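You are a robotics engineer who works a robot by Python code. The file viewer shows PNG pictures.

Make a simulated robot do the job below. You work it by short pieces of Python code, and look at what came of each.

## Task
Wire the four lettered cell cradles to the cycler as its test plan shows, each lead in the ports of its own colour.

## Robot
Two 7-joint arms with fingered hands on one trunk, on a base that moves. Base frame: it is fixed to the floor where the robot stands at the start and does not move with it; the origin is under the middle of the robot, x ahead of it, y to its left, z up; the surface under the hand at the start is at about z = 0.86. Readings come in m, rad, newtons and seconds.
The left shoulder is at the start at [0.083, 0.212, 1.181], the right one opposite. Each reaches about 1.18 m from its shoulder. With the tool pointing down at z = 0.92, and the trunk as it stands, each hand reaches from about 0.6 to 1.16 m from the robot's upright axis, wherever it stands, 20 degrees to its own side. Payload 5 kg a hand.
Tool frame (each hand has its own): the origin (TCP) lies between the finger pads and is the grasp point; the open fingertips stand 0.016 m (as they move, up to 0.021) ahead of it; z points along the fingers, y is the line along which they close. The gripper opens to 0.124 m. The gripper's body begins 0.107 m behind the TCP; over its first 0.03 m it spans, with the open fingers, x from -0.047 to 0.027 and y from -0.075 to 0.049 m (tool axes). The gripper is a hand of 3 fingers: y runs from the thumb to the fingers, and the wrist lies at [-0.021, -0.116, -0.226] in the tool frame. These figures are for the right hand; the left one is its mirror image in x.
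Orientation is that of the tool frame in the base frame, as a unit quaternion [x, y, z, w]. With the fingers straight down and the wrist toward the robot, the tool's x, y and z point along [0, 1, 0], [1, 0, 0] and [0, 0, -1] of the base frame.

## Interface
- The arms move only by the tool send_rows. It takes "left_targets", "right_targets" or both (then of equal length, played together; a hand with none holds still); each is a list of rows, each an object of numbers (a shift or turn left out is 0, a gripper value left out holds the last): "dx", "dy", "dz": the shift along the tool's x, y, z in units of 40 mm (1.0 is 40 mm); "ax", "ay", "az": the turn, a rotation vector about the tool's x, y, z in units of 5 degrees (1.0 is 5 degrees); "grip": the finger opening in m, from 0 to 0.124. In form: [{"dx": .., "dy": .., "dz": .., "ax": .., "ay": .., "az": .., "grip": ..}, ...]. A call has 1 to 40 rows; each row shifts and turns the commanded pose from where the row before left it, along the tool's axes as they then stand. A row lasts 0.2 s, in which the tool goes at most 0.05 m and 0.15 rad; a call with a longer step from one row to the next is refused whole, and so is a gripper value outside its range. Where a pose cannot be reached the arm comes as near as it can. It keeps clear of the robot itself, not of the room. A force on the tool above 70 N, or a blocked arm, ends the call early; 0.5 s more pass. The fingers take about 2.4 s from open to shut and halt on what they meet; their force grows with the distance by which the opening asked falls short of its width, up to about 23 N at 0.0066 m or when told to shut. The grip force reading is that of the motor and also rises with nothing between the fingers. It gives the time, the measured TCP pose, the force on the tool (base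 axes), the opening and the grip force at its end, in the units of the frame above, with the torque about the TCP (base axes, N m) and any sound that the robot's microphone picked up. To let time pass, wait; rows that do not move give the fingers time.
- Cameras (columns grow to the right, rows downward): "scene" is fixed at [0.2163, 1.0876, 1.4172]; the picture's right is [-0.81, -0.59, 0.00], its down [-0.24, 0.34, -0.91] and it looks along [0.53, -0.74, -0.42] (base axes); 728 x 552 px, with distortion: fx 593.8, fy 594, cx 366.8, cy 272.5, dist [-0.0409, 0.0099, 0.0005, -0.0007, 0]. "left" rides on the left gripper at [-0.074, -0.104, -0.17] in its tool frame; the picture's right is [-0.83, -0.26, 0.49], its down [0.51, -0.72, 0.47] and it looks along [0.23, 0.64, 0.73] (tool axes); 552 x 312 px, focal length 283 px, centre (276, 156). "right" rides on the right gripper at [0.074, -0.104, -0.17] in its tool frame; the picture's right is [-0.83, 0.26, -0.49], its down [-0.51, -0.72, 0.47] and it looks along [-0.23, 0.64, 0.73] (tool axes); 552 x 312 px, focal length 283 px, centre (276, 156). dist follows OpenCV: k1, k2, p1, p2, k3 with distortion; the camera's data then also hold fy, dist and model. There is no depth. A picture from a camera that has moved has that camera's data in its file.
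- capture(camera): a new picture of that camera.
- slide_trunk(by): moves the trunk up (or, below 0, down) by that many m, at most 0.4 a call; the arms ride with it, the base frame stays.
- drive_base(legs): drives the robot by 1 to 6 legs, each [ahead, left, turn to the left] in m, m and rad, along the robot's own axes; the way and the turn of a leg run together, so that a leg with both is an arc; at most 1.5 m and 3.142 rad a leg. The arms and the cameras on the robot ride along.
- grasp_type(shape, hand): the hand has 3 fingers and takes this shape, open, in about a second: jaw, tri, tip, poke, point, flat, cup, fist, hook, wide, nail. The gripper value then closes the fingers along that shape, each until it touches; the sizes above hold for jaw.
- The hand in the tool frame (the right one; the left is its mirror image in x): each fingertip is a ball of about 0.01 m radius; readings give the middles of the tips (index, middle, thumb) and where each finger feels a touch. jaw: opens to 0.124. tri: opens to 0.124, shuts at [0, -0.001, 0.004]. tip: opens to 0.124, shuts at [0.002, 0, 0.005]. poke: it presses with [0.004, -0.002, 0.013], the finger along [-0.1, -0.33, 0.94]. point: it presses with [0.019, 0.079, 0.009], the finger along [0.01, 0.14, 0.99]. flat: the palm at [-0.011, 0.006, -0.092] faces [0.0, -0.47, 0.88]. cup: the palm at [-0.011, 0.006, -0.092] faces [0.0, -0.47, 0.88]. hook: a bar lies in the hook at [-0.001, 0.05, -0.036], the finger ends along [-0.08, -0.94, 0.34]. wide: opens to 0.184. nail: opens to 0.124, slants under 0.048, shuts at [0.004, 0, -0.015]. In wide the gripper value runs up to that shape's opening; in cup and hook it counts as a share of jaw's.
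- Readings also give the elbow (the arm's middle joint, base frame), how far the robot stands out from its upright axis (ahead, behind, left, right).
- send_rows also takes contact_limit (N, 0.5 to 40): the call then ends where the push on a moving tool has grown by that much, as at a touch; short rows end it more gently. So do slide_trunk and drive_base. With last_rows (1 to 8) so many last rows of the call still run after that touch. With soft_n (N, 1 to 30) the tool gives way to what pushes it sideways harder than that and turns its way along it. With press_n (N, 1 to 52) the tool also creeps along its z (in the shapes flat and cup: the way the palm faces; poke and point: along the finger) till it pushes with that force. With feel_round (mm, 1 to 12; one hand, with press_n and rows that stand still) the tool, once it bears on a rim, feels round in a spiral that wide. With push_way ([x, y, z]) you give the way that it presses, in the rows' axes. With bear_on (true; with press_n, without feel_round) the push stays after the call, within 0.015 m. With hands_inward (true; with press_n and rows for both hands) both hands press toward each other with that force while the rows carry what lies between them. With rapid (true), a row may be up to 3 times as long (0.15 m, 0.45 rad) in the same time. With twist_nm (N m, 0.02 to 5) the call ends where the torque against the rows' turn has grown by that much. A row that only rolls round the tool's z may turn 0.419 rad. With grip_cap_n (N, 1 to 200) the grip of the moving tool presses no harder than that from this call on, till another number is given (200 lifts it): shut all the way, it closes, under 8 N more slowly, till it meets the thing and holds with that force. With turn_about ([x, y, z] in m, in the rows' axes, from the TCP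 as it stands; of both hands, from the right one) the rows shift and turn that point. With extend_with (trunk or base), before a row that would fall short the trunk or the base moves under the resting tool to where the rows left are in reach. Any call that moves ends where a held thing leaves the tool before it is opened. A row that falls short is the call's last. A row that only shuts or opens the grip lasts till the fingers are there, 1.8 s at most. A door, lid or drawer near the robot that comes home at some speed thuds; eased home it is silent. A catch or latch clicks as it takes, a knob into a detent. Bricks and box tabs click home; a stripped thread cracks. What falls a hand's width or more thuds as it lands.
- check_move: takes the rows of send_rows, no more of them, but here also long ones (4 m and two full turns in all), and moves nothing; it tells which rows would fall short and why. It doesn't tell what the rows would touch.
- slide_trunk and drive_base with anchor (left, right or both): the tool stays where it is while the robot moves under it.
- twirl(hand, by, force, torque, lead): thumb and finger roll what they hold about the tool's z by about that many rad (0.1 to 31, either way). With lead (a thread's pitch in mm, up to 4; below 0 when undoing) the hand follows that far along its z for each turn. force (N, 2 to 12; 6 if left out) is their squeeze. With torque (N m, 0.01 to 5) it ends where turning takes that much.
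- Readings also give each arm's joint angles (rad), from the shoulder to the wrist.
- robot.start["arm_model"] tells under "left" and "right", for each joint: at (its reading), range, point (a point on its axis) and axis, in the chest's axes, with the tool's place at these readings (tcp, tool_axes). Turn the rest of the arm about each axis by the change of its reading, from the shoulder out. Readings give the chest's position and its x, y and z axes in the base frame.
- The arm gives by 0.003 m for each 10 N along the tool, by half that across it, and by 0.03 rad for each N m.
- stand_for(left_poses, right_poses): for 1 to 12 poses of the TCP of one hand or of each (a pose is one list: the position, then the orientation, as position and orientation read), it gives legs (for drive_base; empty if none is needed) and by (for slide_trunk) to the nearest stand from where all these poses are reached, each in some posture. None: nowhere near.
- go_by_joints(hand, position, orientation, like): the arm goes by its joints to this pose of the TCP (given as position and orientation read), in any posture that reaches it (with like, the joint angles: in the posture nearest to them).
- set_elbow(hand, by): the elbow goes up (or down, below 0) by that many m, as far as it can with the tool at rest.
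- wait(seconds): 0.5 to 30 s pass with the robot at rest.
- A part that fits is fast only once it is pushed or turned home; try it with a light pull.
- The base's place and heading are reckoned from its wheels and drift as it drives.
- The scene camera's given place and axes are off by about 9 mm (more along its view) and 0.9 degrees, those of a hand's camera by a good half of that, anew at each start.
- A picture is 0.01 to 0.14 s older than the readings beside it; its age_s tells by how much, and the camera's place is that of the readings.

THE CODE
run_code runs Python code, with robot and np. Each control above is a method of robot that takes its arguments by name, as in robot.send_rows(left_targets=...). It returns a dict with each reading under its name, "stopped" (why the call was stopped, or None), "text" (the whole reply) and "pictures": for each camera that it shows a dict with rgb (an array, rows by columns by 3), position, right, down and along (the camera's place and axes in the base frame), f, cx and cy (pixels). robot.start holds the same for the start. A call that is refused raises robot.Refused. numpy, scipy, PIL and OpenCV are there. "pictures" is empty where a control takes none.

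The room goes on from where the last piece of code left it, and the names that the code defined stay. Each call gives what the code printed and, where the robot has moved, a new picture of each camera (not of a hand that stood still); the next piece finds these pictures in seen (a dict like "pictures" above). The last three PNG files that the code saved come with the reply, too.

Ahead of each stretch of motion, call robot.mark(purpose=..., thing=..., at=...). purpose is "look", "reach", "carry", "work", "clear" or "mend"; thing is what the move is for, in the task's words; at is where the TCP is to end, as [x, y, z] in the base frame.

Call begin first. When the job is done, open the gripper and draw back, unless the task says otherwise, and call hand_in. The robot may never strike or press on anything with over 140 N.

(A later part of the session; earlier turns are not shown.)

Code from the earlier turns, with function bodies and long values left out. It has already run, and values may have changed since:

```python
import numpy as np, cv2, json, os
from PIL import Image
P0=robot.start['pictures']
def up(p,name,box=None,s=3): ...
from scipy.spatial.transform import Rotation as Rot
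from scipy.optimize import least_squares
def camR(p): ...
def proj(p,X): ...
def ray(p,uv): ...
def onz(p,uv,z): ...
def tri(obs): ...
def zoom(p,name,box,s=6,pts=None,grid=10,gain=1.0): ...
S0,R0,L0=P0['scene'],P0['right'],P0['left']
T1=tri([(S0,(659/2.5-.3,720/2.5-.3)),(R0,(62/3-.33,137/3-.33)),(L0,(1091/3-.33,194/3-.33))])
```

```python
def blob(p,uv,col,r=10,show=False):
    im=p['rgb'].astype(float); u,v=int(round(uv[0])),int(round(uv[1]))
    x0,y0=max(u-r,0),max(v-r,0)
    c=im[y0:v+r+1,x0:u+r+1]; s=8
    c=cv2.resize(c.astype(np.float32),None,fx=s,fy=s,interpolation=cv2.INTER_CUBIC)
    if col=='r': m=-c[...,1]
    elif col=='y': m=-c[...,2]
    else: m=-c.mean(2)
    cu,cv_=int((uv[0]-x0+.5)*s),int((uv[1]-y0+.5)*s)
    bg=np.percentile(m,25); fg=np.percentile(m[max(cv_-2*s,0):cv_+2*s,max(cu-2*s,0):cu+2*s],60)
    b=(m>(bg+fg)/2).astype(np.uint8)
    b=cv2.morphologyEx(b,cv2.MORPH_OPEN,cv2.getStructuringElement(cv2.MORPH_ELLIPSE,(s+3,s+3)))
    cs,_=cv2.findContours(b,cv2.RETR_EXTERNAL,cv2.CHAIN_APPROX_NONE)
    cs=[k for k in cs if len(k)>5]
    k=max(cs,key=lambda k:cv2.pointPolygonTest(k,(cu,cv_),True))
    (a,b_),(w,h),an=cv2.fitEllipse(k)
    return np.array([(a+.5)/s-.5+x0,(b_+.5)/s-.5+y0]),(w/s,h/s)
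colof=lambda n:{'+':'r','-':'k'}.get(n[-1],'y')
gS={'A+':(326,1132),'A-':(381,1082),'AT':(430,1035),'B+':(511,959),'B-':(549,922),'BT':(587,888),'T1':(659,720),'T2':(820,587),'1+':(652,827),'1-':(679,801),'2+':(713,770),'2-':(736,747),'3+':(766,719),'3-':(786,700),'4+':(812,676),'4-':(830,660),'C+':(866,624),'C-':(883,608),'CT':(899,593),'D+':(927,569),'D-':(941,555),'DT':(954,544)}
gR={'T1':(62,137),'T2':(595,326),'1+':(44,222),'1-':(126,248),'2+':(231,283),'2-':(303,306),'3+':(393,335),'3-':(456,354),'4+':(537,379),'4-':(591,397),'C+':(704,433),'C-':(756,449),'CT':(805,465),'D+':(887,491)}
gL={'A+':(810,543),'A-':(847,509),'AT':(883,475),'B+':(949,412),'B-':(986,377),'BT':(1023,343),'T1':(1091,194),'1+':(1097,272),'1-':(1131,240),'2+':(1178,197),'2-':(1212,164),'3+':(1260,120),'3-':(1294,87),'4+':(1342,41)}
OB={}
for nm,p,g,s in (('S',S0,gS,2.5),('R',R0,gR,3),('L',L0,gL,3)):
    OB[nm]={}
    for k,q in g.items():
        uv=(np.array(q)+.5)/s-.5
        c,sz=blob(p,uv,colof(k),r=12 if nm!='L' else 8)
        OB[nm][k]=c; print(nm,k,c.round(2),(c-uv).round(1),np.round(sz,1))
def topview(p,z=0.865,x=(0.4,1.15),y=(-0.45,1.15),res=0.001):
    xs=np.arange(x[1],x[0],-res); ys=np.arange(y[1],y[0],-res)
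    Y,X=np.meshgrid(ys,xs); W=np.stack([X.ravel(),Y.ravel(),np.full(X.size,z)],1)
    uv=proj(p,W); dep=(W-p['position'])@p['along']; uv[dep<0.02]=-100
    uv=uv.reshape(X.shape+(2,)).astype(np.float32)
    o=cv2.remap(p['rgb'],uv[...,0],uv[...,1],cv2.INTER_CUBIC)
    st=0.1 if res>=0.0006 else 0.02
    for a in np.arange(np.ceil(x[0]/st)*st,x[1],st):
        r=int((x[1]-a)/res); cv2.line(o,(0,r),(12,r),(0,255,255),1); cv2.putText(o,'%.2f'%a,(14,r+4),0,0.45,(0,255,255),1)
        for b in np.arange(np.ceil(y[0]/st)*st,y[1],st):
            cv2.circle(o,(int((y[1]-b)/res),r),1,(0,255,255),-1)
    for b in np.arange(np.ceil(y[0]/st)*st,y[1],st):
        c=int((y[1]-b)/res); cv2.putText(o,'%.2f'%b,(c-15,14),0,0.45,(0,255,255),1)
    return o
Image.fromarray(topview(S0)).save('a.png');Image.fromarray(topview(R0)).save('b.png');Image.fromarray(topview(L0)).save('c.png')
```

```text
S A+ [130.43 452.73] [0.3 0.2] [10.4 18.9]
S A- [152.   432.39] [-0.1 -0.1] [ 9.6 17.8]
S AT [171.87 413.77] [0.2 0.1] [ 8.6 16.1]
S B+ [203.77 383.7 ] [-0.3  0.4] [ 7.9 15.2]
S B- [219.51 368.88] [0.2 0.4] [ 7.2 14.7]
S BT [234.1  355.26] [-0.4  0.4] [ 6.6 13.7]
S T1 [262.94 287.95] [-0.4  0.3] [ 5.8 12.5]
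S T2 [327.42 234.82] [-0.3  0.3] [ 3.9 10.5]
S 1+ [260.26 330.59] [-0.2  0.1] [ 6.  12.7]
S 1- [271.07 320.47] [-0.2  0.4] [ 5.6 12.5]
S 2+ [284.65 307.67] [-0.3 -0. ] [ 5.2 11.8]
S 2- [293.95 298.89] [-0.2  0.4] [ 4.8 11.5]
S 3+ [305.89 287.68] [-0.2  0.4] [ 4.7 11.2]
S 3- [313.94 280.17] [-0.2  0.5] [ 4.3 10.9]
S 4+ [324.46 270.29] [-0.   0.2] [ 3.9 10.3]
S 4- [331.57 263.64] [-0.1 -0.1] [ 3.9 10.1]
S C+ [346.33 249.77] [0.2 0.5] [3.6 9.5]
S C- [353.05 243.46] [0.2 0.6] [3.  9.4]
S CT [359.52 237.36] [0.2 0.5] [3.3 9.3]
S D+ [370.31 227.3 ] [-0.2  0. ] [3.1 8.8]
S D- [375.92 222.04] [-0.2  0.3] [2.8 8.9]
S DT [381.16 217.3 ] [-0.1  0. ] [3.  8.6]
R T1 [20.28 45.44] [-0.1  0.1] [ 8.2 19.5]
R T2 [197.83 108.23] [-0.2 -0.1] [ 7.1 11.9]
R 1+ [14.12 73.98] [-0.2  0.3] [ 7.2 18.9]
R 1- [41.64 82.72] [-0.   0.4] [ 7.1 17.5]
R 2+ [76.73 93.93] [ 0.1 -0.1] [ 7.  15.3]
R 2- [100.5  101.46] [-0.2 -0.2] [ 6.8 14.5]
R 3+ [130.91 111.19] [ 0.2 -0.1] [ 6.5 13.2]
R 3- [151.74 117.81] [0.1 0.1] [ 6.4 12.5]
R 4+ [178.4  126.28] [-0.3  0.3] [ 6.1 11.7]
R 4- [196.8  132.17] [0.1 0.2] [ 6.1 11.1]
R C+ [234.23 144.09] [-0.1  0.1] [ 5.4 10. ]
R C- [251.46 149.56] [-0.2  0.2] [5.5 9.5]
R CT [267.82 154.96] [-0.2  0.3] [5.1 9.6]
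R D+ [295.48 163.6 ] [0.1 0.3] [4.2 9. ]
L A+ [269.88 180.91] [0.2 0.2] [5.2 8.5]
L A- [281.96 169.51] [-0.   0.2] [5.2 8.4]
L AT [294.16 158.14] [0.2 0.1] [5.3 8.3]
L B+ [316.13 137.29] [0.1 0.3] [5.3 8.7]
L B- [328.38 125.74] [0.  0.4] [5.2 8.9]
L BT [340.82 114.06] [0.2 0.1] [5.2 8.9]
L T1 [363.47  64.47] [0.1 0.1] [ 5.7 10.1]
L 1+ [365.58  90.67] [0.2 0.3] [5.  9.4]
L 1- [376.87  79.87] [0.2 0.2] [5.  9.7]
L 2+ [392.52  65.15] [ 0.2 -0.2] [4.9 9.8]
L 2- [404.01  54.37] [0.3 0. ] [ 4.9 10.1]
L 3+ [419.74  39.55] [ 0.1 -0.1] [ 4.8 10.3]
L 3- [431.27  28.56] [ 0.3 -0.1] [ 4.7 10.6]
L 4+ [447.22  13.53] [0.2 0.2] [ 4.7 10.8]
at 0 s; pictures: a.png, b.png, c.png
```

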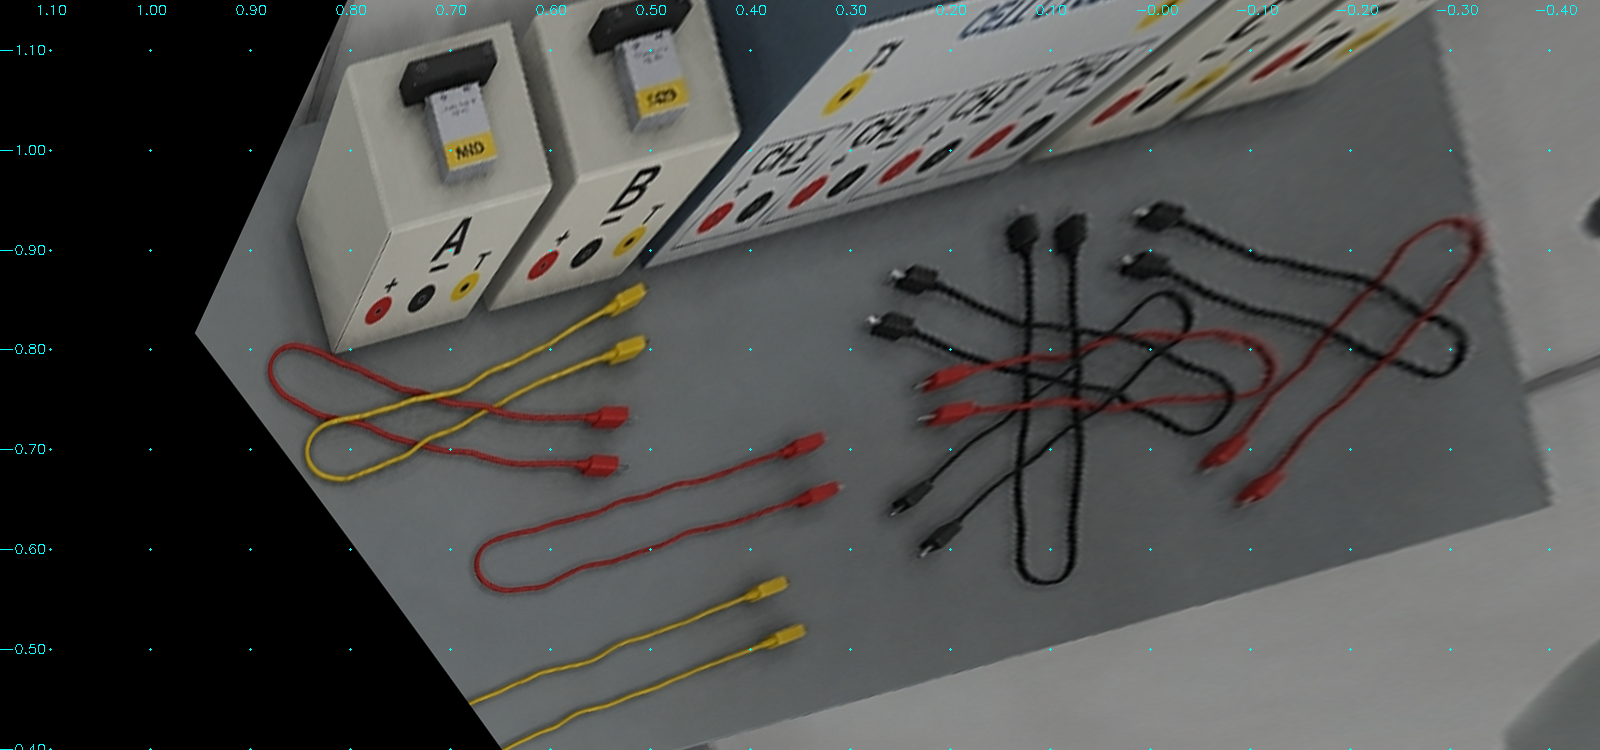

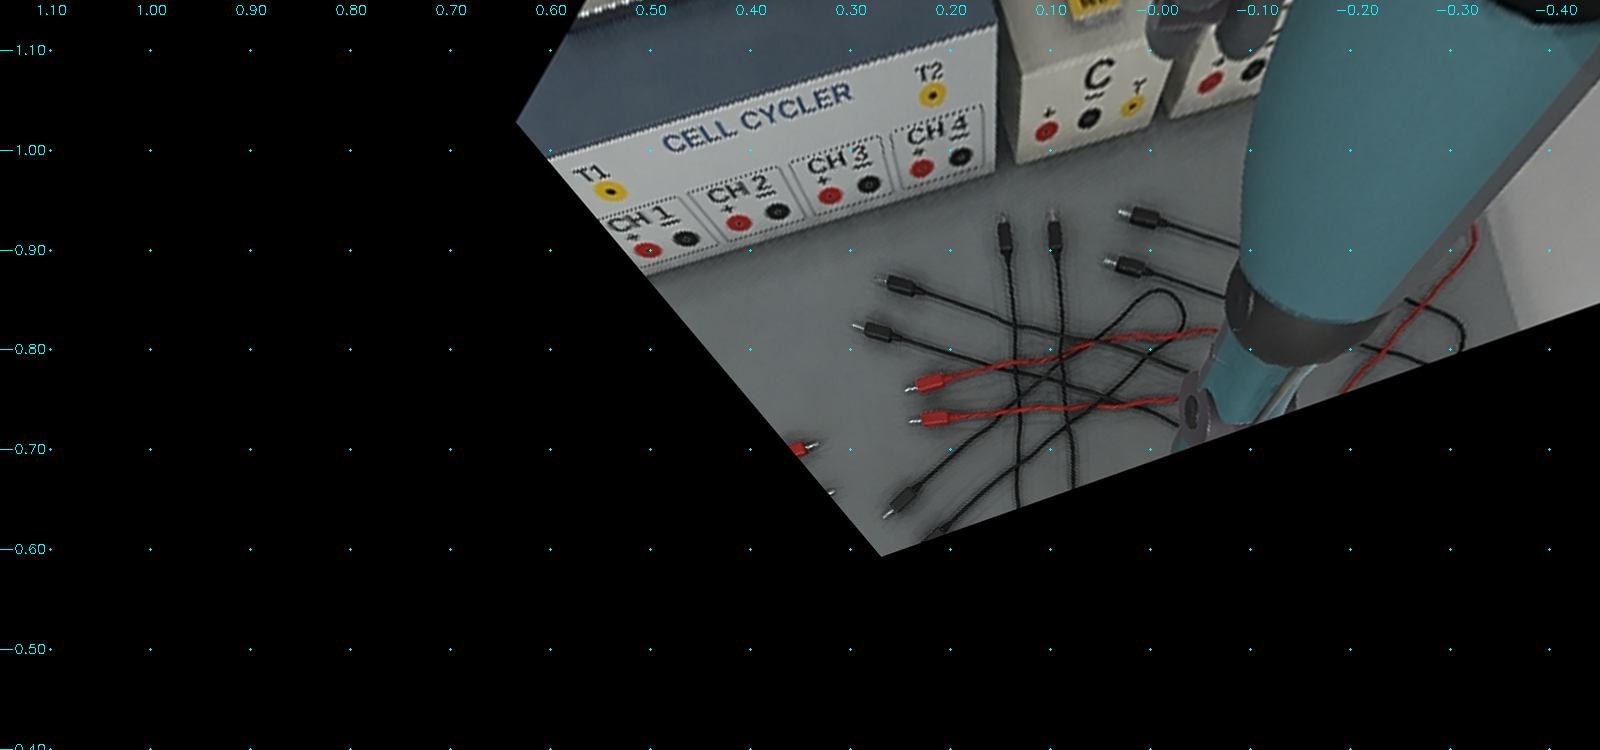

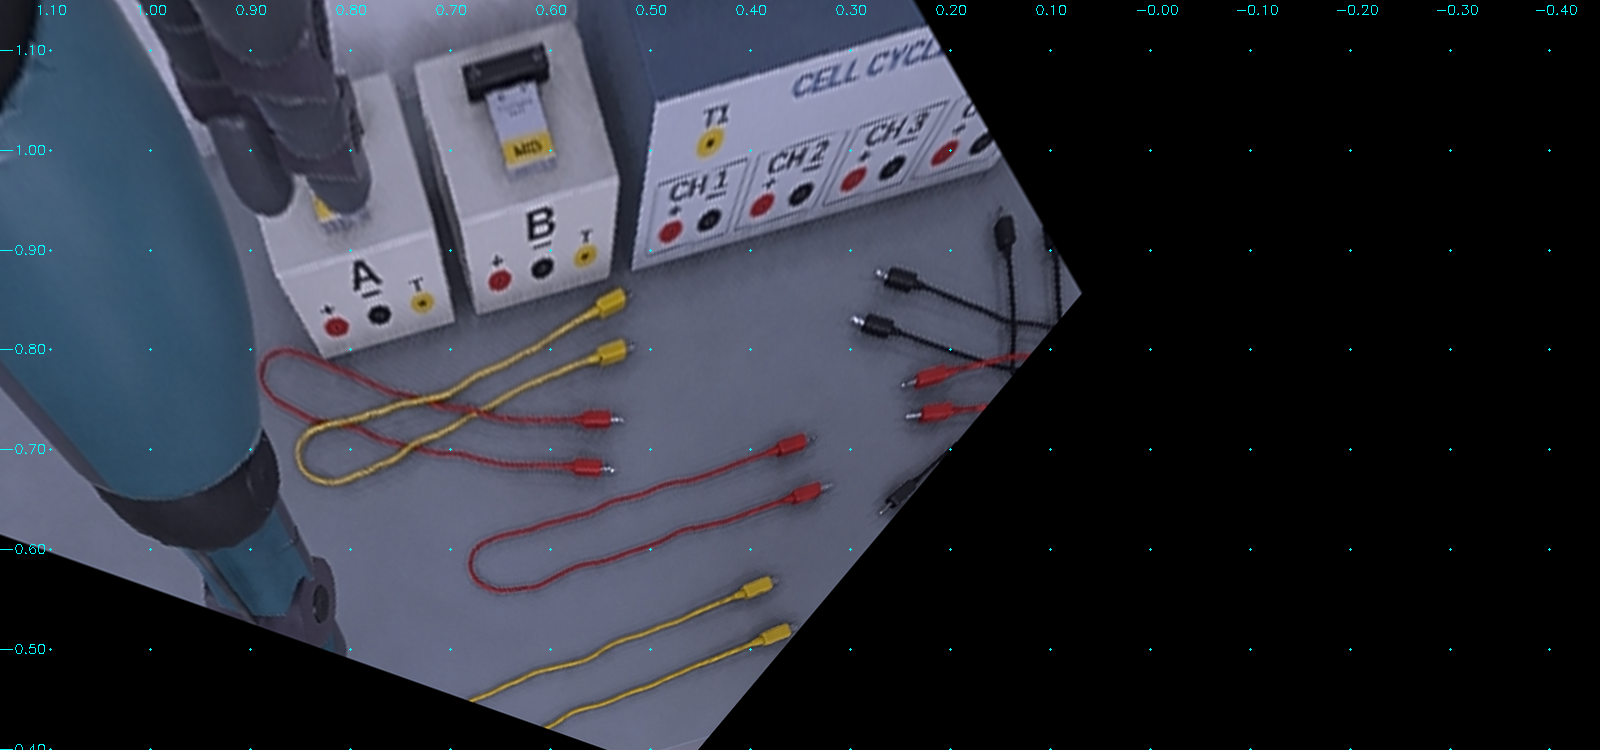

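```python
a=zoom(S0,None,(435,370,505,415),14,grid=5,gain=1.4)
b=zoom(L0,None,(485,160,552,215),14,grid=5,gain=1.4)
c=zoom(R0,None,(20,255,90,300),14,grid=5,gain=1.6)
d=zoom(R0,None,(85,195,145,250),14,grid=5,gain=1.6)
def tile(ims,n):
    h=max(i.shape[0] for i in ims);w=max(i.shape[1] for i in ims)
    rows=(len(ims)+n-1)//n
    o=np.zeros((rows*h,n*w,3),np.uint8)
    for k,i in enumerate(ims): o[k//n*h:k//n*h+i.shape[0],k%n*w:k%n*w+i.shape[1]]=i
    return o
Image.fromarray(tile([a,b,c,d],2)).save('a.png')
def pose(r,h): return np.array(r[h+'_position']),Rot.from_quat(r[h+'_orientation']).as_matrix()
def tips(r,h):
    p,R=pose(r,h); return p+np.array(r[h+'_fingertips'])@R.T
st=robot.start
TP=np.vstack([tips(st,'left'),tips(st,'right')])
print(proj(S0,TP))
zoom(S0,'b.png',(295,70,540,225),7,pts=proj(S0,TP),gain=1.6)
a=zoom(R0,None,(260,100,350,180),10,pts=proj(R0,TP[3:]),gain=1.6)
b=zoom(L0,None,(200,100,290,180),10,pts=proj(L0,TP[:3]),gain=1.6)
Image.fromarray(tile([a,b],2)).save('c.png')
```

```text
[[347.3189 171.7635]
 [331.0618 178.2411]
 [481.074  198.6977]
 [438.0654 121.88  ]
 [443.7466 120.3309]
 [511.0238 128.8527]]
at 0 s; pictures: a.png, b.png, c.png
```

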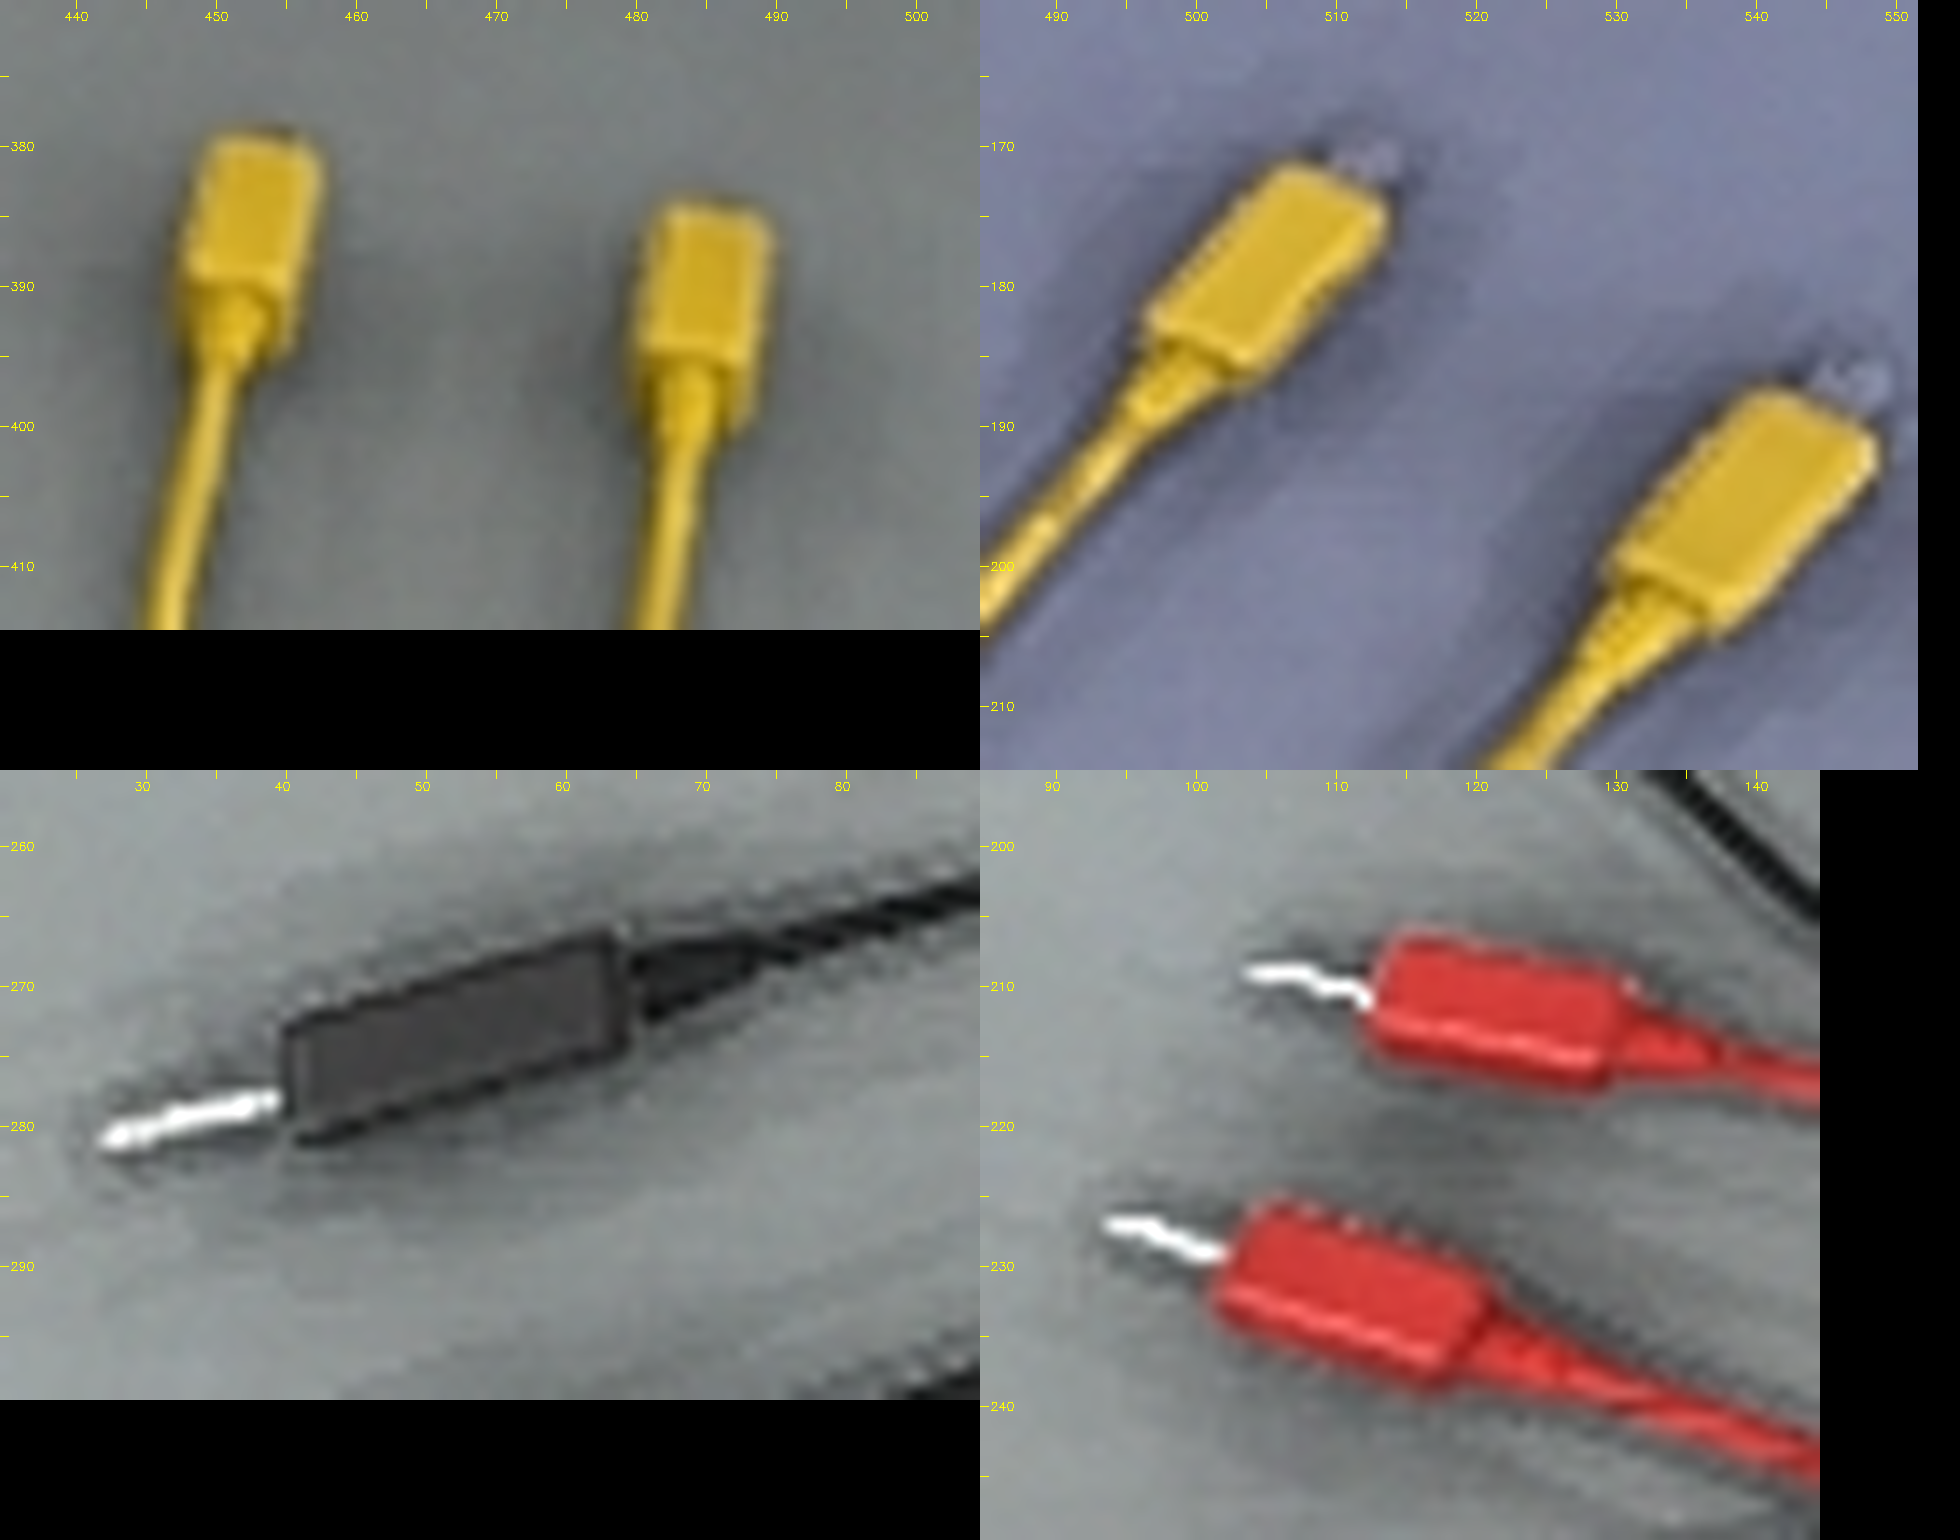

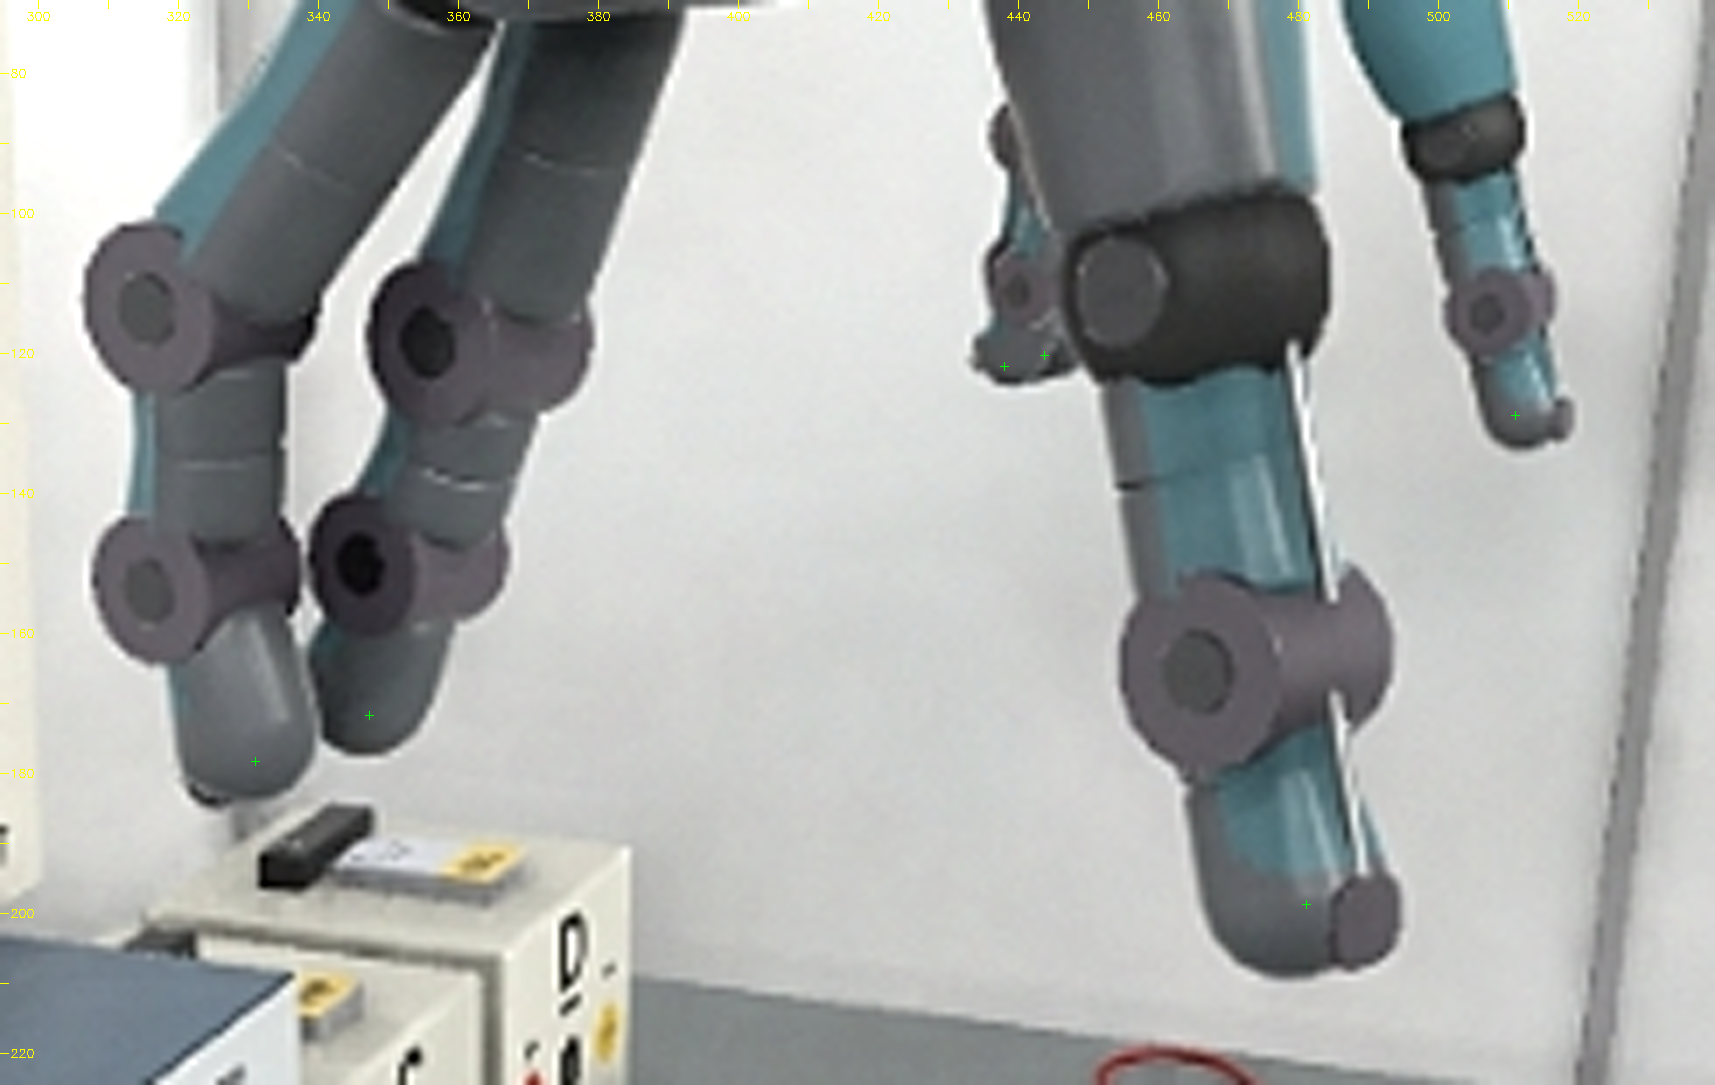

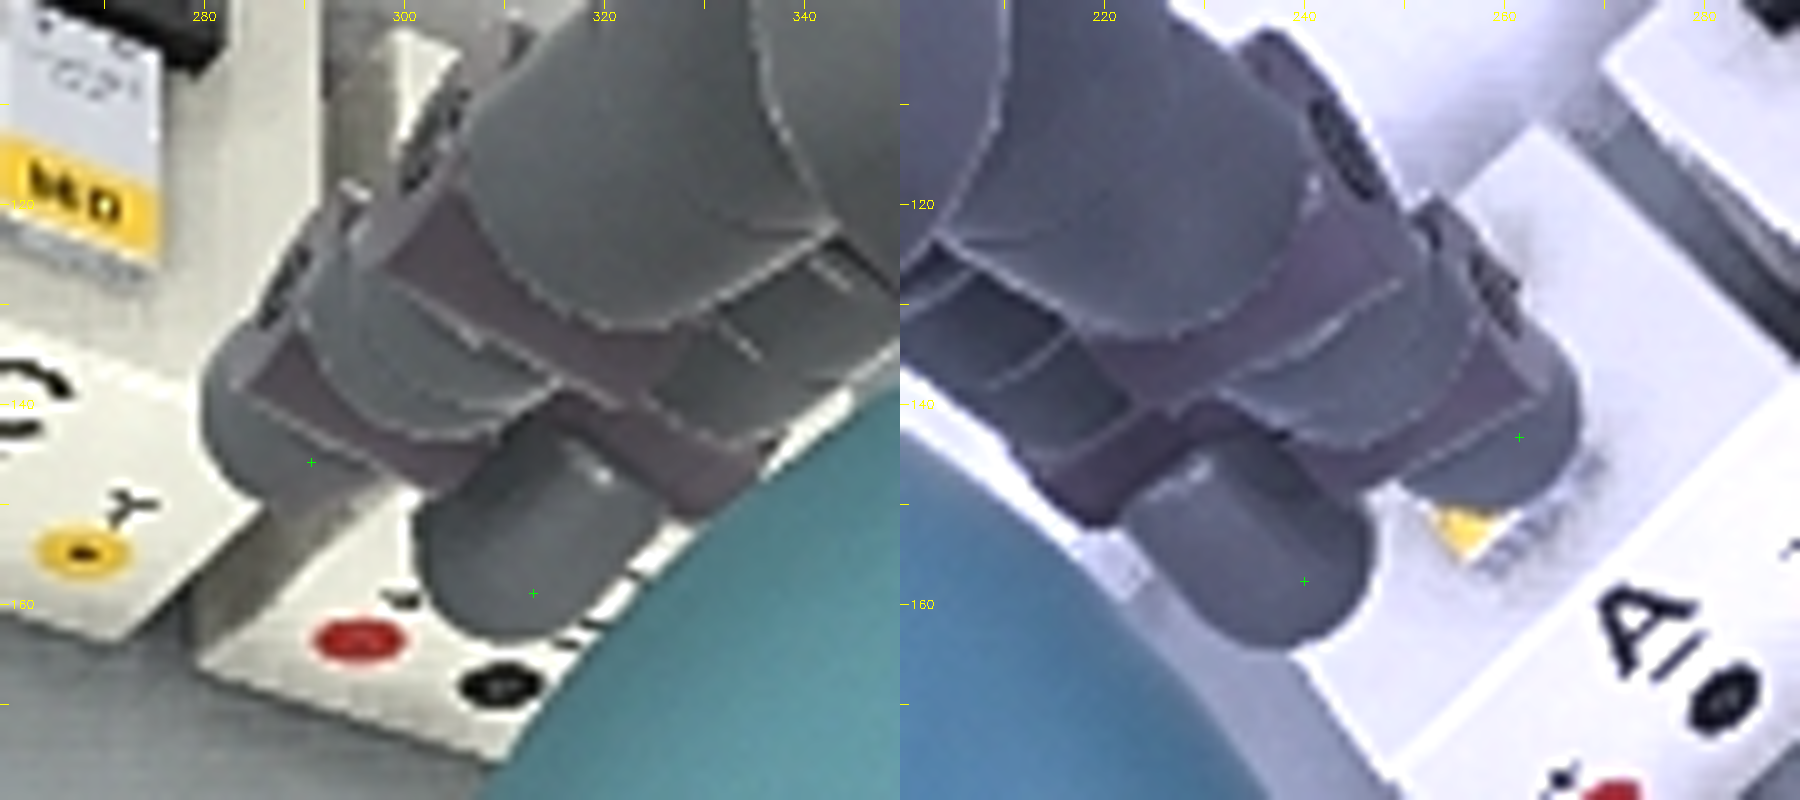

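```python
import copy,pickle
CAL={'scene':np.zeros(6),'left':np.zeros(6),'right':np.zeros(6)}
def corr(p,cam,c=None):
    c=CAL[cam] if c is None else c
    R=camR(p); U,_,Vt=np.linalg.svd(R); R=U@Vt
    q=dict(p); q['position']=np.array(p['position'])+R@c[:3]
    R2=R@Rot.from_rotvec(c[3:]).as_matrix(); q['right'],q['down'],q['along']=R2.T
    return q
names=list(gS.keys())
VIEWS=[dict(cam='scene',p=S0,obs=OB['S']),dict(cam='right',p=R0,obs=OB['R']),dict(cam='left',p=L0,obs=OB['L'])]
FIX=[('scene',S0,TP[0],(347.2,168.3),2.5),('scene',S0,TP[1],(329.5,173.8),2.5),('scene',S0,TP[2],(478,197.5),2.5),('scene',S0,TP[5],(511.8,127.5),1.5),('scene',S0,TP[3],(439.5,119.3),1.5),
     ('right',R0,TP[4],(310.3,154.3),2),('right',R0,TP[3],(289,141),2),('left',L0,TP[1],(237.8,155.3),2),('left',L0,TP[0],(258,141.3),2)]
def unpack(x): return {'scene':x[:6],'left':x[6:12],'right':x[12:18]},dict(zip(names,x[18:].reshape(-1,3)))
def res(x):
    cal,X=unpack(x); r=[]
    r+=list(cal['scene']/np.array([.005,.005,.008,.009,.009,.009]))
    for h in('left','right'): r+=list(cal[h]/np.array([.003,.003,.004,.005,.005,.005]))
    for v in VIEWS:
        q=corr(v['p'],v['cam'],cal[v['cam']]); ks=list(v['obs'])
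        r+=list(((proj(q,np.array([X[k] for k in ks]))-np.array([v['obs'][k] for k in ks]))/0.2).ravel())
    for cam,p,P,uv,s in FIX: r+=list((proj(corr(p,cam,cal[cam]),P)[0]-uv)/s)
    for grp in ([k for k in names if k[0] in 'ABCD'],[k for k in names if k[0] in '1234'],['T1','T2']):
        z=np.array([X[k][2] for k in grp]); r+=list((z-z.mean())/0.0003)
    return np.array(r)
X0=[]
for k in names:
    o=[(v['p'],v['obs'][k]) for v in VIEWS if k in v['obs']]
    X0.append(tri(o)[0] if len(o)>1 else onz(S0,OB['S'][k],0.905))
s=least_squares(res,np.r_[np.zeros(18),np.ravel(X0)],x_scale=0.01)
cal,X=unpack(s.x); print(cal,s.cost)
A=np.array([X[k][:2] for k in names if k[0] in '1234T']); d=np.linalg.svd(A-A.mean(0))[2][0]; d*=np.sign(d[1]); n=np.array([d[1],-d[0]]); print(np.degrees(np.arctan2(n[1],n[0])))
for k in names: print(k,X[k],round(X[k][:2]@n,4),round(X[k][:2]@d,4))
C=np.linalg.inv(s.jac.T@s.jac); print(np.sqrt(np.diag(C))[:24])
CAL.update(cal)
for pt in [((250.8,356),(358.3,107.5)),((194.7,411.3),(313.3,150.3)),((120,486),(269,192.3))]:
    print(tri([(corr(S0,'scene'),pt[0]),(corr(L0,'left'),pt[1])]))
```

```text
{'scene': array([ 0.0038,  0.0038, -0.0027, -0.0003, -0.0037, -0.0085]), 'left': array([ 0.0016,  0.0016, -0.0028, -0.0005,  0.0057,  0.0013]), 'right': array([ 0.0019,  0.0023, -0.0011, -0.0032, -0.0022,  0.0085])} 7.510033363750772
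15.919517142894893
A+ [0.7926 0.7963 0.8969] 0.9806 0.5484
A- [0.8042 0.7559 0.8969] 0.9807 0.5064
AT [0.8155 0.7155 0.8969] 0.9805 0.4644
B+ [0.8363 0.6425 0.897 ] 0.9805 0.3885
B- [0.8478 0.6023 0.897 ] 0.9805 0.3466
BT [0.8592 0.5619 0.8969] 0.9804 0.3047
T1 [0.887  0.4634 0.9702] 0.98 0.2023
T2 [0.9608 0.2041 0.9702] 0.98 -0.0672
1+ [0.8819 0.4816 0.8972] 0.9802 0.2212
1- [0.8923 0.445  0.8973] 0.9801 0.1832
2+ [0.9066 0.3951 0.8972] 0.9802 0.1313
2- [0.9169 0.3587 0.8973] 0.9801 0.0934
3+ [0.9311 0.3088 0.8973] 0.9801 0.0416
3- [0.9416 0.2725 0.8972] 0.9802 0.0037
4+ [0.9557 0.2227 0.8973] 0.9801 -0.048
4- [0.9662 0.1862 0.8972] 0.9802 -0.086
C+ [0.9893 0.1054 0.897 ] 0.9803 -0.17
C- [1.0009 0.0652 0.8969] 0.9804 -0.2118
CT [1.0122 0.0248 0.8969] 0.9802 -0.2537
D+ [ 1.0333 -0.048   0.8969] 0.9805 -0.3296
D- [ 1.0442 -0.0875  0.8969] 0.9801 -0.3706
DT [ 1.0546 -0.1257  0.8969] 0.9797 -0.4102
[0.002  0.0016 0.0044 0.002  0.0024 0.0036 0.0015 0.0014 0.0021 0.0032 0.0031 0.0021 0.0015 0.0014 0.0024 0.0036 0.0037 0.0023 0.0028 0.0022 0.0031 0.0027
 0.002  0.0031]
(array([0.8737, 0.5151, 0.8662]), [array([-0.1, -0.1]), array([0.1, 0.1])])
(array([0.8314, 0.668 , 0.8642]), [array([0.1, 0.1]), array([-0.1, -0. ])])
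(array([0.7872, 0.8212, 0.8638]), [array([0., 0.]), array([-0., -0.])])
at 0 s; pictures: none, as the robot has not moved
```

```python
PORT=dict(X); PHI=np.arctan2(n[1],n[0]); N=np.array([np.cos(PHI),np.sin(PHI),0]); Tt=np.array([-np.sin(PHI),np.cos(PHI),0]); UP=np.array([0,0,1.])
AM=robot.start['arm_model']
def chest(r): return np.array(r['chest position']),np.array(r['chest axes']).T
def fk(h,q,ch,full=False):
    m=AM[h]; R=np.eye(3); t=np.zeros(3); pts=[];axs=[]
    for i in range(7):
        a=np.array(m['axis'][i]);a/=np.linalg.norm(a);c=np.array(m['point'][i])
        pts.append(R@c+t);axs.append(R@a)
        Ri=Rot.from_rotvec(a*(q[i]-m['at'][i])).as_matrix()
        t=t+R@(c-Ri@c); R=R@Ri
    p=R@np.array(m['tcp'])+t; Rt=R@np.array(m['tool_axes']).T
    cp,cR=ch
    if full: return cp+cR@p,cR@Rt,cp+np.array(pts)@cR.T,np.array(axs)@cR.T
    return cp+cR@p,cR@Rt
CH0=chest(st)
for h in('left','right'): print(fk(h,st[h+'_joint angles'],CH0,True)[:3])
def ik(h,p,R,q0,ch,it=80,center=0.02):
    q=np.array(q0,float); rg=np.array(AM[h]['range']); mid=rg.mean(1); half=(rg[:,1]-rg[:,0])/2
    for _ in range(it):
        pp,RR,pts,axs=fk(h,q,ch,True)
        e=np.r_[p-pp,0.3*Rot.from_matrix(R@RR.T).as_rotvec()]
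        J=np.vstack([np.cross(axs,pp-pts).T,0.3*axs.T])
        Ji=J.T@np.linalg.inv(J@J.T+1e-4*np.eye(6))
        u=(q-mid)/half
        dq=Ji@e+(np.eye(7)-Ji@J)@(-center*10*u**5)
        dq*=min(1,0.3/max(np.abs(dq).max(),1e-9))
        q=np.clip(q+dq,rg[:,0]+.01,rg[:,1]-.01)
    pp,RR=fk(h,q,ch)
    return q,np.linalg.norm(p-pp),np.linalg.norm(Rot.from_matrix(R@RR.T).as_rotvec())
def gR_(h,ang,tilt,mode=1):
    # plug points along heading ang; fingers lean by tilt toward the pin. mode 1: camera on the pin side
    p=np.array([np.cos(ang),np.sin(ang),0]); z=np.sin(tilt)*p-np.cos(tilt)*UP
    f=np.cos(tilt)*p+np.sin(tilt)*UP
    x=f*(1 if h=='right' else -1)*mode; y=np.cross(z,x)
    return np.array([x,y,z]).T
D=np.radians
for h in('left','right'):
  for tilt in (30,45):
    print(h,tilt)
    for k in ['A+','A-','B+','1+','T1','2+','3+','4+','T2','C+','CT','D+','D-']:
        q,e,a=ik(h,PORT[k]-0.017*N,gR_(h,PHI,D(tilt)),st[h+'_joint angles'],CH0)
        print(' ',k,q.round(2),round(e,3),round(a,3),fk(h,q,CH0,True)[2][3].round(2))
```

```text
(array([0.483 , 0.6616, 1.2722]), array([[ 0.0001,  1.0001, -0.0001],
       [ 1.    , -0.    , -0.0009],
       [-0.0009, -0.0001, -1.0001]]), array([[0.0822, 0.1267, 1.1805],
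       [0.0822, 0.2105, 1.1805],
       [0.0809, 0.3528, 1.1613],
       [0.0996, 0.6886, 1.1446],
       [0.188 , 0.7111, 1.2583],
       [0.3672, 0.6831, 1.4977],
       [0.4004, 0.6831, 1.4538]]))
(array([0.7007, 0.087 , 1.2153]), array([[ 0.0021,  1.0001, -0.002 ],
       [ 1.    , -0.0021, -0.0003],
       [-0.0003, -0.002 , -1.0001]]), array([[ 0.0822, -0.1292,  1.1805],
       [ 0.0822, -0.2129,  1.1805],
       [ 0.2208, -0.2498,  1.1817],
       [ 0.5522, -0.3067,  1.2038],
       [ 0.5869, -0.1892,  1.2829],
       [ 0.5853,  0.066 ,  1.4411],
       [ 0.6183,  0.0659,  1.3971]]))
left 30
  A+ [ 1.1   0.97 -0.19  1.41  0.23 -1.56  1.88] 0.0 0.0 [0.26 0.6  0.97]
  A- [ 1.11  0.91 -0.18  1.46  0.17 -1.62  1.89] 0.0 0.0 [0.27 0.59 0.95]
  B+ [-0.65  2.1   0.81  1.55  0.95 -1.34  2.7 ] 0.0 0.0 [0.34 0.61 1.25]
  1+ [-0.77  2.31  0.96  1.56  1.01 -1.51  2.85] 0.0 0.0 [0.42 0.54 1.25]
  T1 [-0.66  2.33  0.97  1.57  1.08 -1.58  2.8 ] 0.0 0.0 [0.42 0.54 1.29]
  2+ [-0.83  2.45  1.05  1.51  1.04 -1.59  2.9 ] 0.0 0.0 [0.47 0.49 1.24]
  3+ [-0.89  2.56  1.13  1.42  1.06 -1.67  2.92] 0.026 0.032 [0.5  0.45 1.22]
  4+ [-0.94  2.56  1.2   1.32  1.07 -1.74  2.95] 0.143 0.174 [0.5  0.45 1.2 ]
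  T2 [-0.85  2.56  1.21  1.33  1.13 -1.79  2.91] 0.158 0.198 [0.5  0.45 1.24]
  C+ [-0.98  2.56  1.26  1.23  1.09 -1.82  2.99] 0.301 0.35 [0.5  0.45 1.19]
  CT [-1.01  2.56  1.3   1.17  1.11 -1.88  2.99] 0.403 0.44 [0.5  0.45 1.18]
  D+ [-1.02  2.56  1.33  1.13  1.14 -1.93  2.99] 0.493 0.516 [0.5  0.45 1.17]
  D- [-1.03  2.56  1.34  1.11  1.15 -1.95  2.99] 0.54 0.554 [0.5  0.45 1.17]
left 45
  A+ [ 1.    0.51  0.4   1.53 -0.26 -1.33  1.58] 0.0 0.0 [0.29 0.46 0.83]
  A- [ 1.01  0.46  0.37  1.58 -0.32 -1.37  1.59] 0.0 0.0 [0.3  0.43 0.82]
  B+ [ 1.06  0.28  0.31  1.66 -0.51 -1.44  1.6 ] 0.0 0.0 [0.34 0.35 0.8 ]
  1+ [-0.94  2.22  1.16  1.67  0.67 -1.58  2.99] 0.002 0.043 [0.4  0.57 1.19]
  T1 [-0.81  2.24  1.14  1.7   0.75 -1.63  2.99] 0.0 0.0 [0.4  0.57 1.23]
  2+ [-1.01  2.36  1.25  1.62  0.68 -1.68  2.99] 0.003 0.069 [0.45 0.52 1.17]
  3+ [-1.06  2.52  1.33  1.53  0.69 -1.76  2.99] 0.004 0.081 [0.49 0.46 1.16]
  4+ [-1.09  2.56  1.38  1.42  0.7  -1.82  2.99] 0.104 0.105 [0.5  0.45 1.15]
  T2 [-0.98  2.56  1.37  1.44  0.78 -1.87  2.99] 0.121 0.12 [0.5  0.45 1.19]
  C+ [-1.12  2.56  1.43  1.32  0.72 -1.91  2.99] 0.279 0.274 [0.5  0.45 1.14]
  CT [-1.13  2.56  1.46  1.26  0.74 -1.98  2.99] 0.391 0.388 [0.5  0.45 1.13]
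  D+ [-1.13  2.56  1.47  1.21  0.77 -2.    2.99] 0.485 0.451 [0.5  0.45 1.13]
  D- [-1.13  2.56  1.47  1.19  0.79 -2.    2.99] 0.533 0.476 [0.5  0.45 1.13]
right 30
  A+ [ 1.92 -0.39 -1.42  0.11  0.46 -1.86  2.7 ] 0.82 0.817 [0.5 0.  1.1]
  A- [ 1.96 -0.39 -1.32  0.04  0.4  -1.74  2.63] 0.799 0.746 [0.51 0.   1.12]
  B+ [ 2.06 -0.39 -1.3   0.04  0.4  -1.42  2.44] 0.662 0.41 [0.51 0.   1.16]
  1+ [-1.14  2.56  1.22  0.04  2.63 -2.   -2.99] 1.03 2.705 [ 0.5  -0.45  1.12]
  T1 [ 2.02 -0.39 -1.4   0.55  0.54 -1.83  2.52] 0.249 0.247 [0.51 0.   1.14]
  2+ [ 1.88 -0.39 -1.35  0.58  0.38 -1.75  2.49] 0.159 0.152 [0.5  0.   1.09]
  3+ [ 1.87 -0.39 -1.3   0.59  0.33 -1.68  2.42] 0.056 0.054 [0.5  0.   1.09]
  4+ [ 1.78 -0.26 -1.15  0.84  0.17 -1.75  2.33] 0.0 0.0 [ 0.52 -0.06  1.04]
  T2 [ 1.91 -0.19 -1.24  0.92  0.36 -1.81  2.34] 0.0 0.0 [ 0.54 -0.09  1.1 ]
  C+ [ 1.68 -0.08 -0.98  1.03  0.03 -1.76  2.17] 0.0 0.0 [ 0.52 -0.14  1.  ]
  CT [ 1.64  0.02 -0.89  1.1  -0.   -1.72  2.08] 0.0 0.0 [ 0.52 -0.19  0.98]
  D+ [ 1.63  0.11 -0.85  1.12  0.02 -1.67  2.02] 0.0 0.0 [ 0.52 -0.24  0.98]
  D- [ 1.63  0.16 -0.83  1.12  0.04 -1.63  1.99] 0.0 0.0 [ 0.51 -0.26  0.98]
right 45
  A+ [ 2.04 -0.39 -1.35  0.04  0.23 -1.16  2.67] 0.833 0.358 [0.51 0.   1.16]
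  A- [ 2.8  -0.39 -2.19  0.04  0.22  0.51  2.99] 0.919 1.756 [ 0.43 -0.    1.44]
  B+ [ 1.78 -0.39 -1.33  0.54  0.08 -1.88  2.76] 0.488 0.486 [0.49 0.   1.05]
  1+ [ 1.75 -0.39 -1.27  0.68  0.01 -1.77  2.66] 0.24 0.226 [0.49 0.   1.04]
  T1 [ 1.87 -0.39 -1.28  0.72  0.14 -1.81  2.63] 0.2 0.189 [0.5  0.   1.08]
  2+ [ 1.75 -0.39 -1.21  0.6  -0.03 -1.64  2.61] 0.17 0.164 [0.49 0.   1.04]
  3+ [ 1.63 -0.39 -1.03  0.84 -0.24 -1.67  2.47] 0.008 0.007 [ 0.47 -0.    1.  ]
  4+ [ 1.51 -0.28 -0.87  1.04 -0.39 -1.66  2.31] 0.0 0.0 [ 0.47 -0.05  0.94]
  T2 [ 1.58 -0.25 -0.84  1.12 -0.34 -1.74  2.23] 0.0 0.0 [ 0.49 -0.07  0.97]
  C+ [ 1.42 -0.15 -0.69  1.2  -0.45 -1.59  2.13] 0.0 0.0 [ 0.46 -0.12  0.9 ]
  CT [ 1.39 -0.07 -0.6   1.26 -0.44 -1.53  2.04] 0.0 0.0 [ 0.46 -0.16  0.89]
  D+ [ 1.38  0.01 -0.53  1.28 -0.4  -1.47  1.98] 0.0 0.0 [ 0.46 -0.2   0.88]
  D- [ 1.39  0.05 -0.5   1.28 -0.37 -1.44  1.95] 0.0 0.0 [ 0.46 -0.22  0.88]
at 0 s; pictures: none, as the robot has not moved
```

```python
ZT=0.863
def nt(P): P=np.asarray(P); return np.array([P@N,P@Tt,P[2]])
def W(n_,t_,z): return n_*N+t_*Tt+z*UP
Rc=corr(R0,'right')
for uv in [(199,169),(220,180),(138.5,161),(111.5,174),(257.5,193.5),(245.5,208.5),(122,211.5),(111.5,232),(52,273.5)]:
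    P=onz(Rc,uv,ZT+0.009); print(uv,P,nt(P))
P=onz(Rc,(220,180),ZT+0.009)
robot.mark(purpose='reach',thing='black lead plug',at=[float(v) for v in P])
r=robot.grasp_type(shape='tip',hand='right'); print(r['text'])
```

```text
(199, 169) [0.9061 0.1442 0.872 ] [ 0.9109 -0.1098  0.872 ]
(220, 180) [0.907  0.0957 0.872 ] [ 0.8985 -0.1568  0.872 ]
(138.5, 161) [0.8593 0.2472 0.872 ] [0.8941 0.002  0.872 ]
(111.5, 174) [0.8136 0.2695 0.872 ] [0.8563 0.036  0.872 ]
(257.5, 193.5) [0.9223 0.0088 0.872 ] [ 0.8894 -0.2446  0.872 ]
(245.5, 208.5) [0.8761 0.022  0.872 ] [ 0.8485 -0.2192  0.872 ]
(122, 211.5) [0.7637 0.2191 0.872 ] [0.7945 0.0012 0.872 ]
(111.5, 232) [0.728  0.2141 0.872 ] [0.7588 0.0062 0.872 ]
(52, 273.5) [0.6479 0.2471 0.872 ] [0.6908 0.0599 0.872 ]
t: 0.9
left_position: [0.483, 0.6626, 1.2743]
left_orientation: [0.707, 0.707, 0.0, 0.0]
left_force: [0.0, -0.3, 1.4]
left_moment: [-0.01, -0.04, 0.0]
left_grip_width: 0.1237
left_grasp_force: 0.0
left_shape: jaw
left_fingertips: [[-0.0088, 0.071, 0.0041], [0.0158, 0.0708, 0.0048], [-0.0004, -0.0717, 0.0019]]
left_joint angles: [0.476, 1.436, 0.986, 1.777, 1.524, -1.852, 0.098]
left_elbow: [0.1021, 0.6912, 1.1455]
right_position: [0.7, 0.0882, 1.2162]
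right_orientation: [0.708, 0.706, 0.0, -0.001]
right_force: [-0.2, -1.0, 0.7]
right_moment: [-0.02, -0.01, -0.03]
right_grip_width: 0.1187
right_grasp_force: 0.0
right_shape: tip
right_fingertips: [[0.0006, 0.067, 0.0045], [-0.014, -0.003, -0.0517], [-0.0004, -0.072, 0.0024]]
right_joint angles: [2.124, 0.26, -1.0, 1.792, 0.995, -2.011, 1.22]
right_elbow: [0.5529, -0.306, 1.2017]
trunk travel left (down, up): [-0.375, 0.188]
robot x, y, heading: [-0.0023, -0.0009, -0.005]
stands out: [0.781, 0.278, 0.783, 0.388]
chest position: [0.0651, -0.0012, 1.1909]
chest axes: [[0.8552, 0.0, -0.5183], [0.0, 1.0, 0.0], [0.5183, 0.0, 0.8552]]
at 1 s; pictures: scene, right
```

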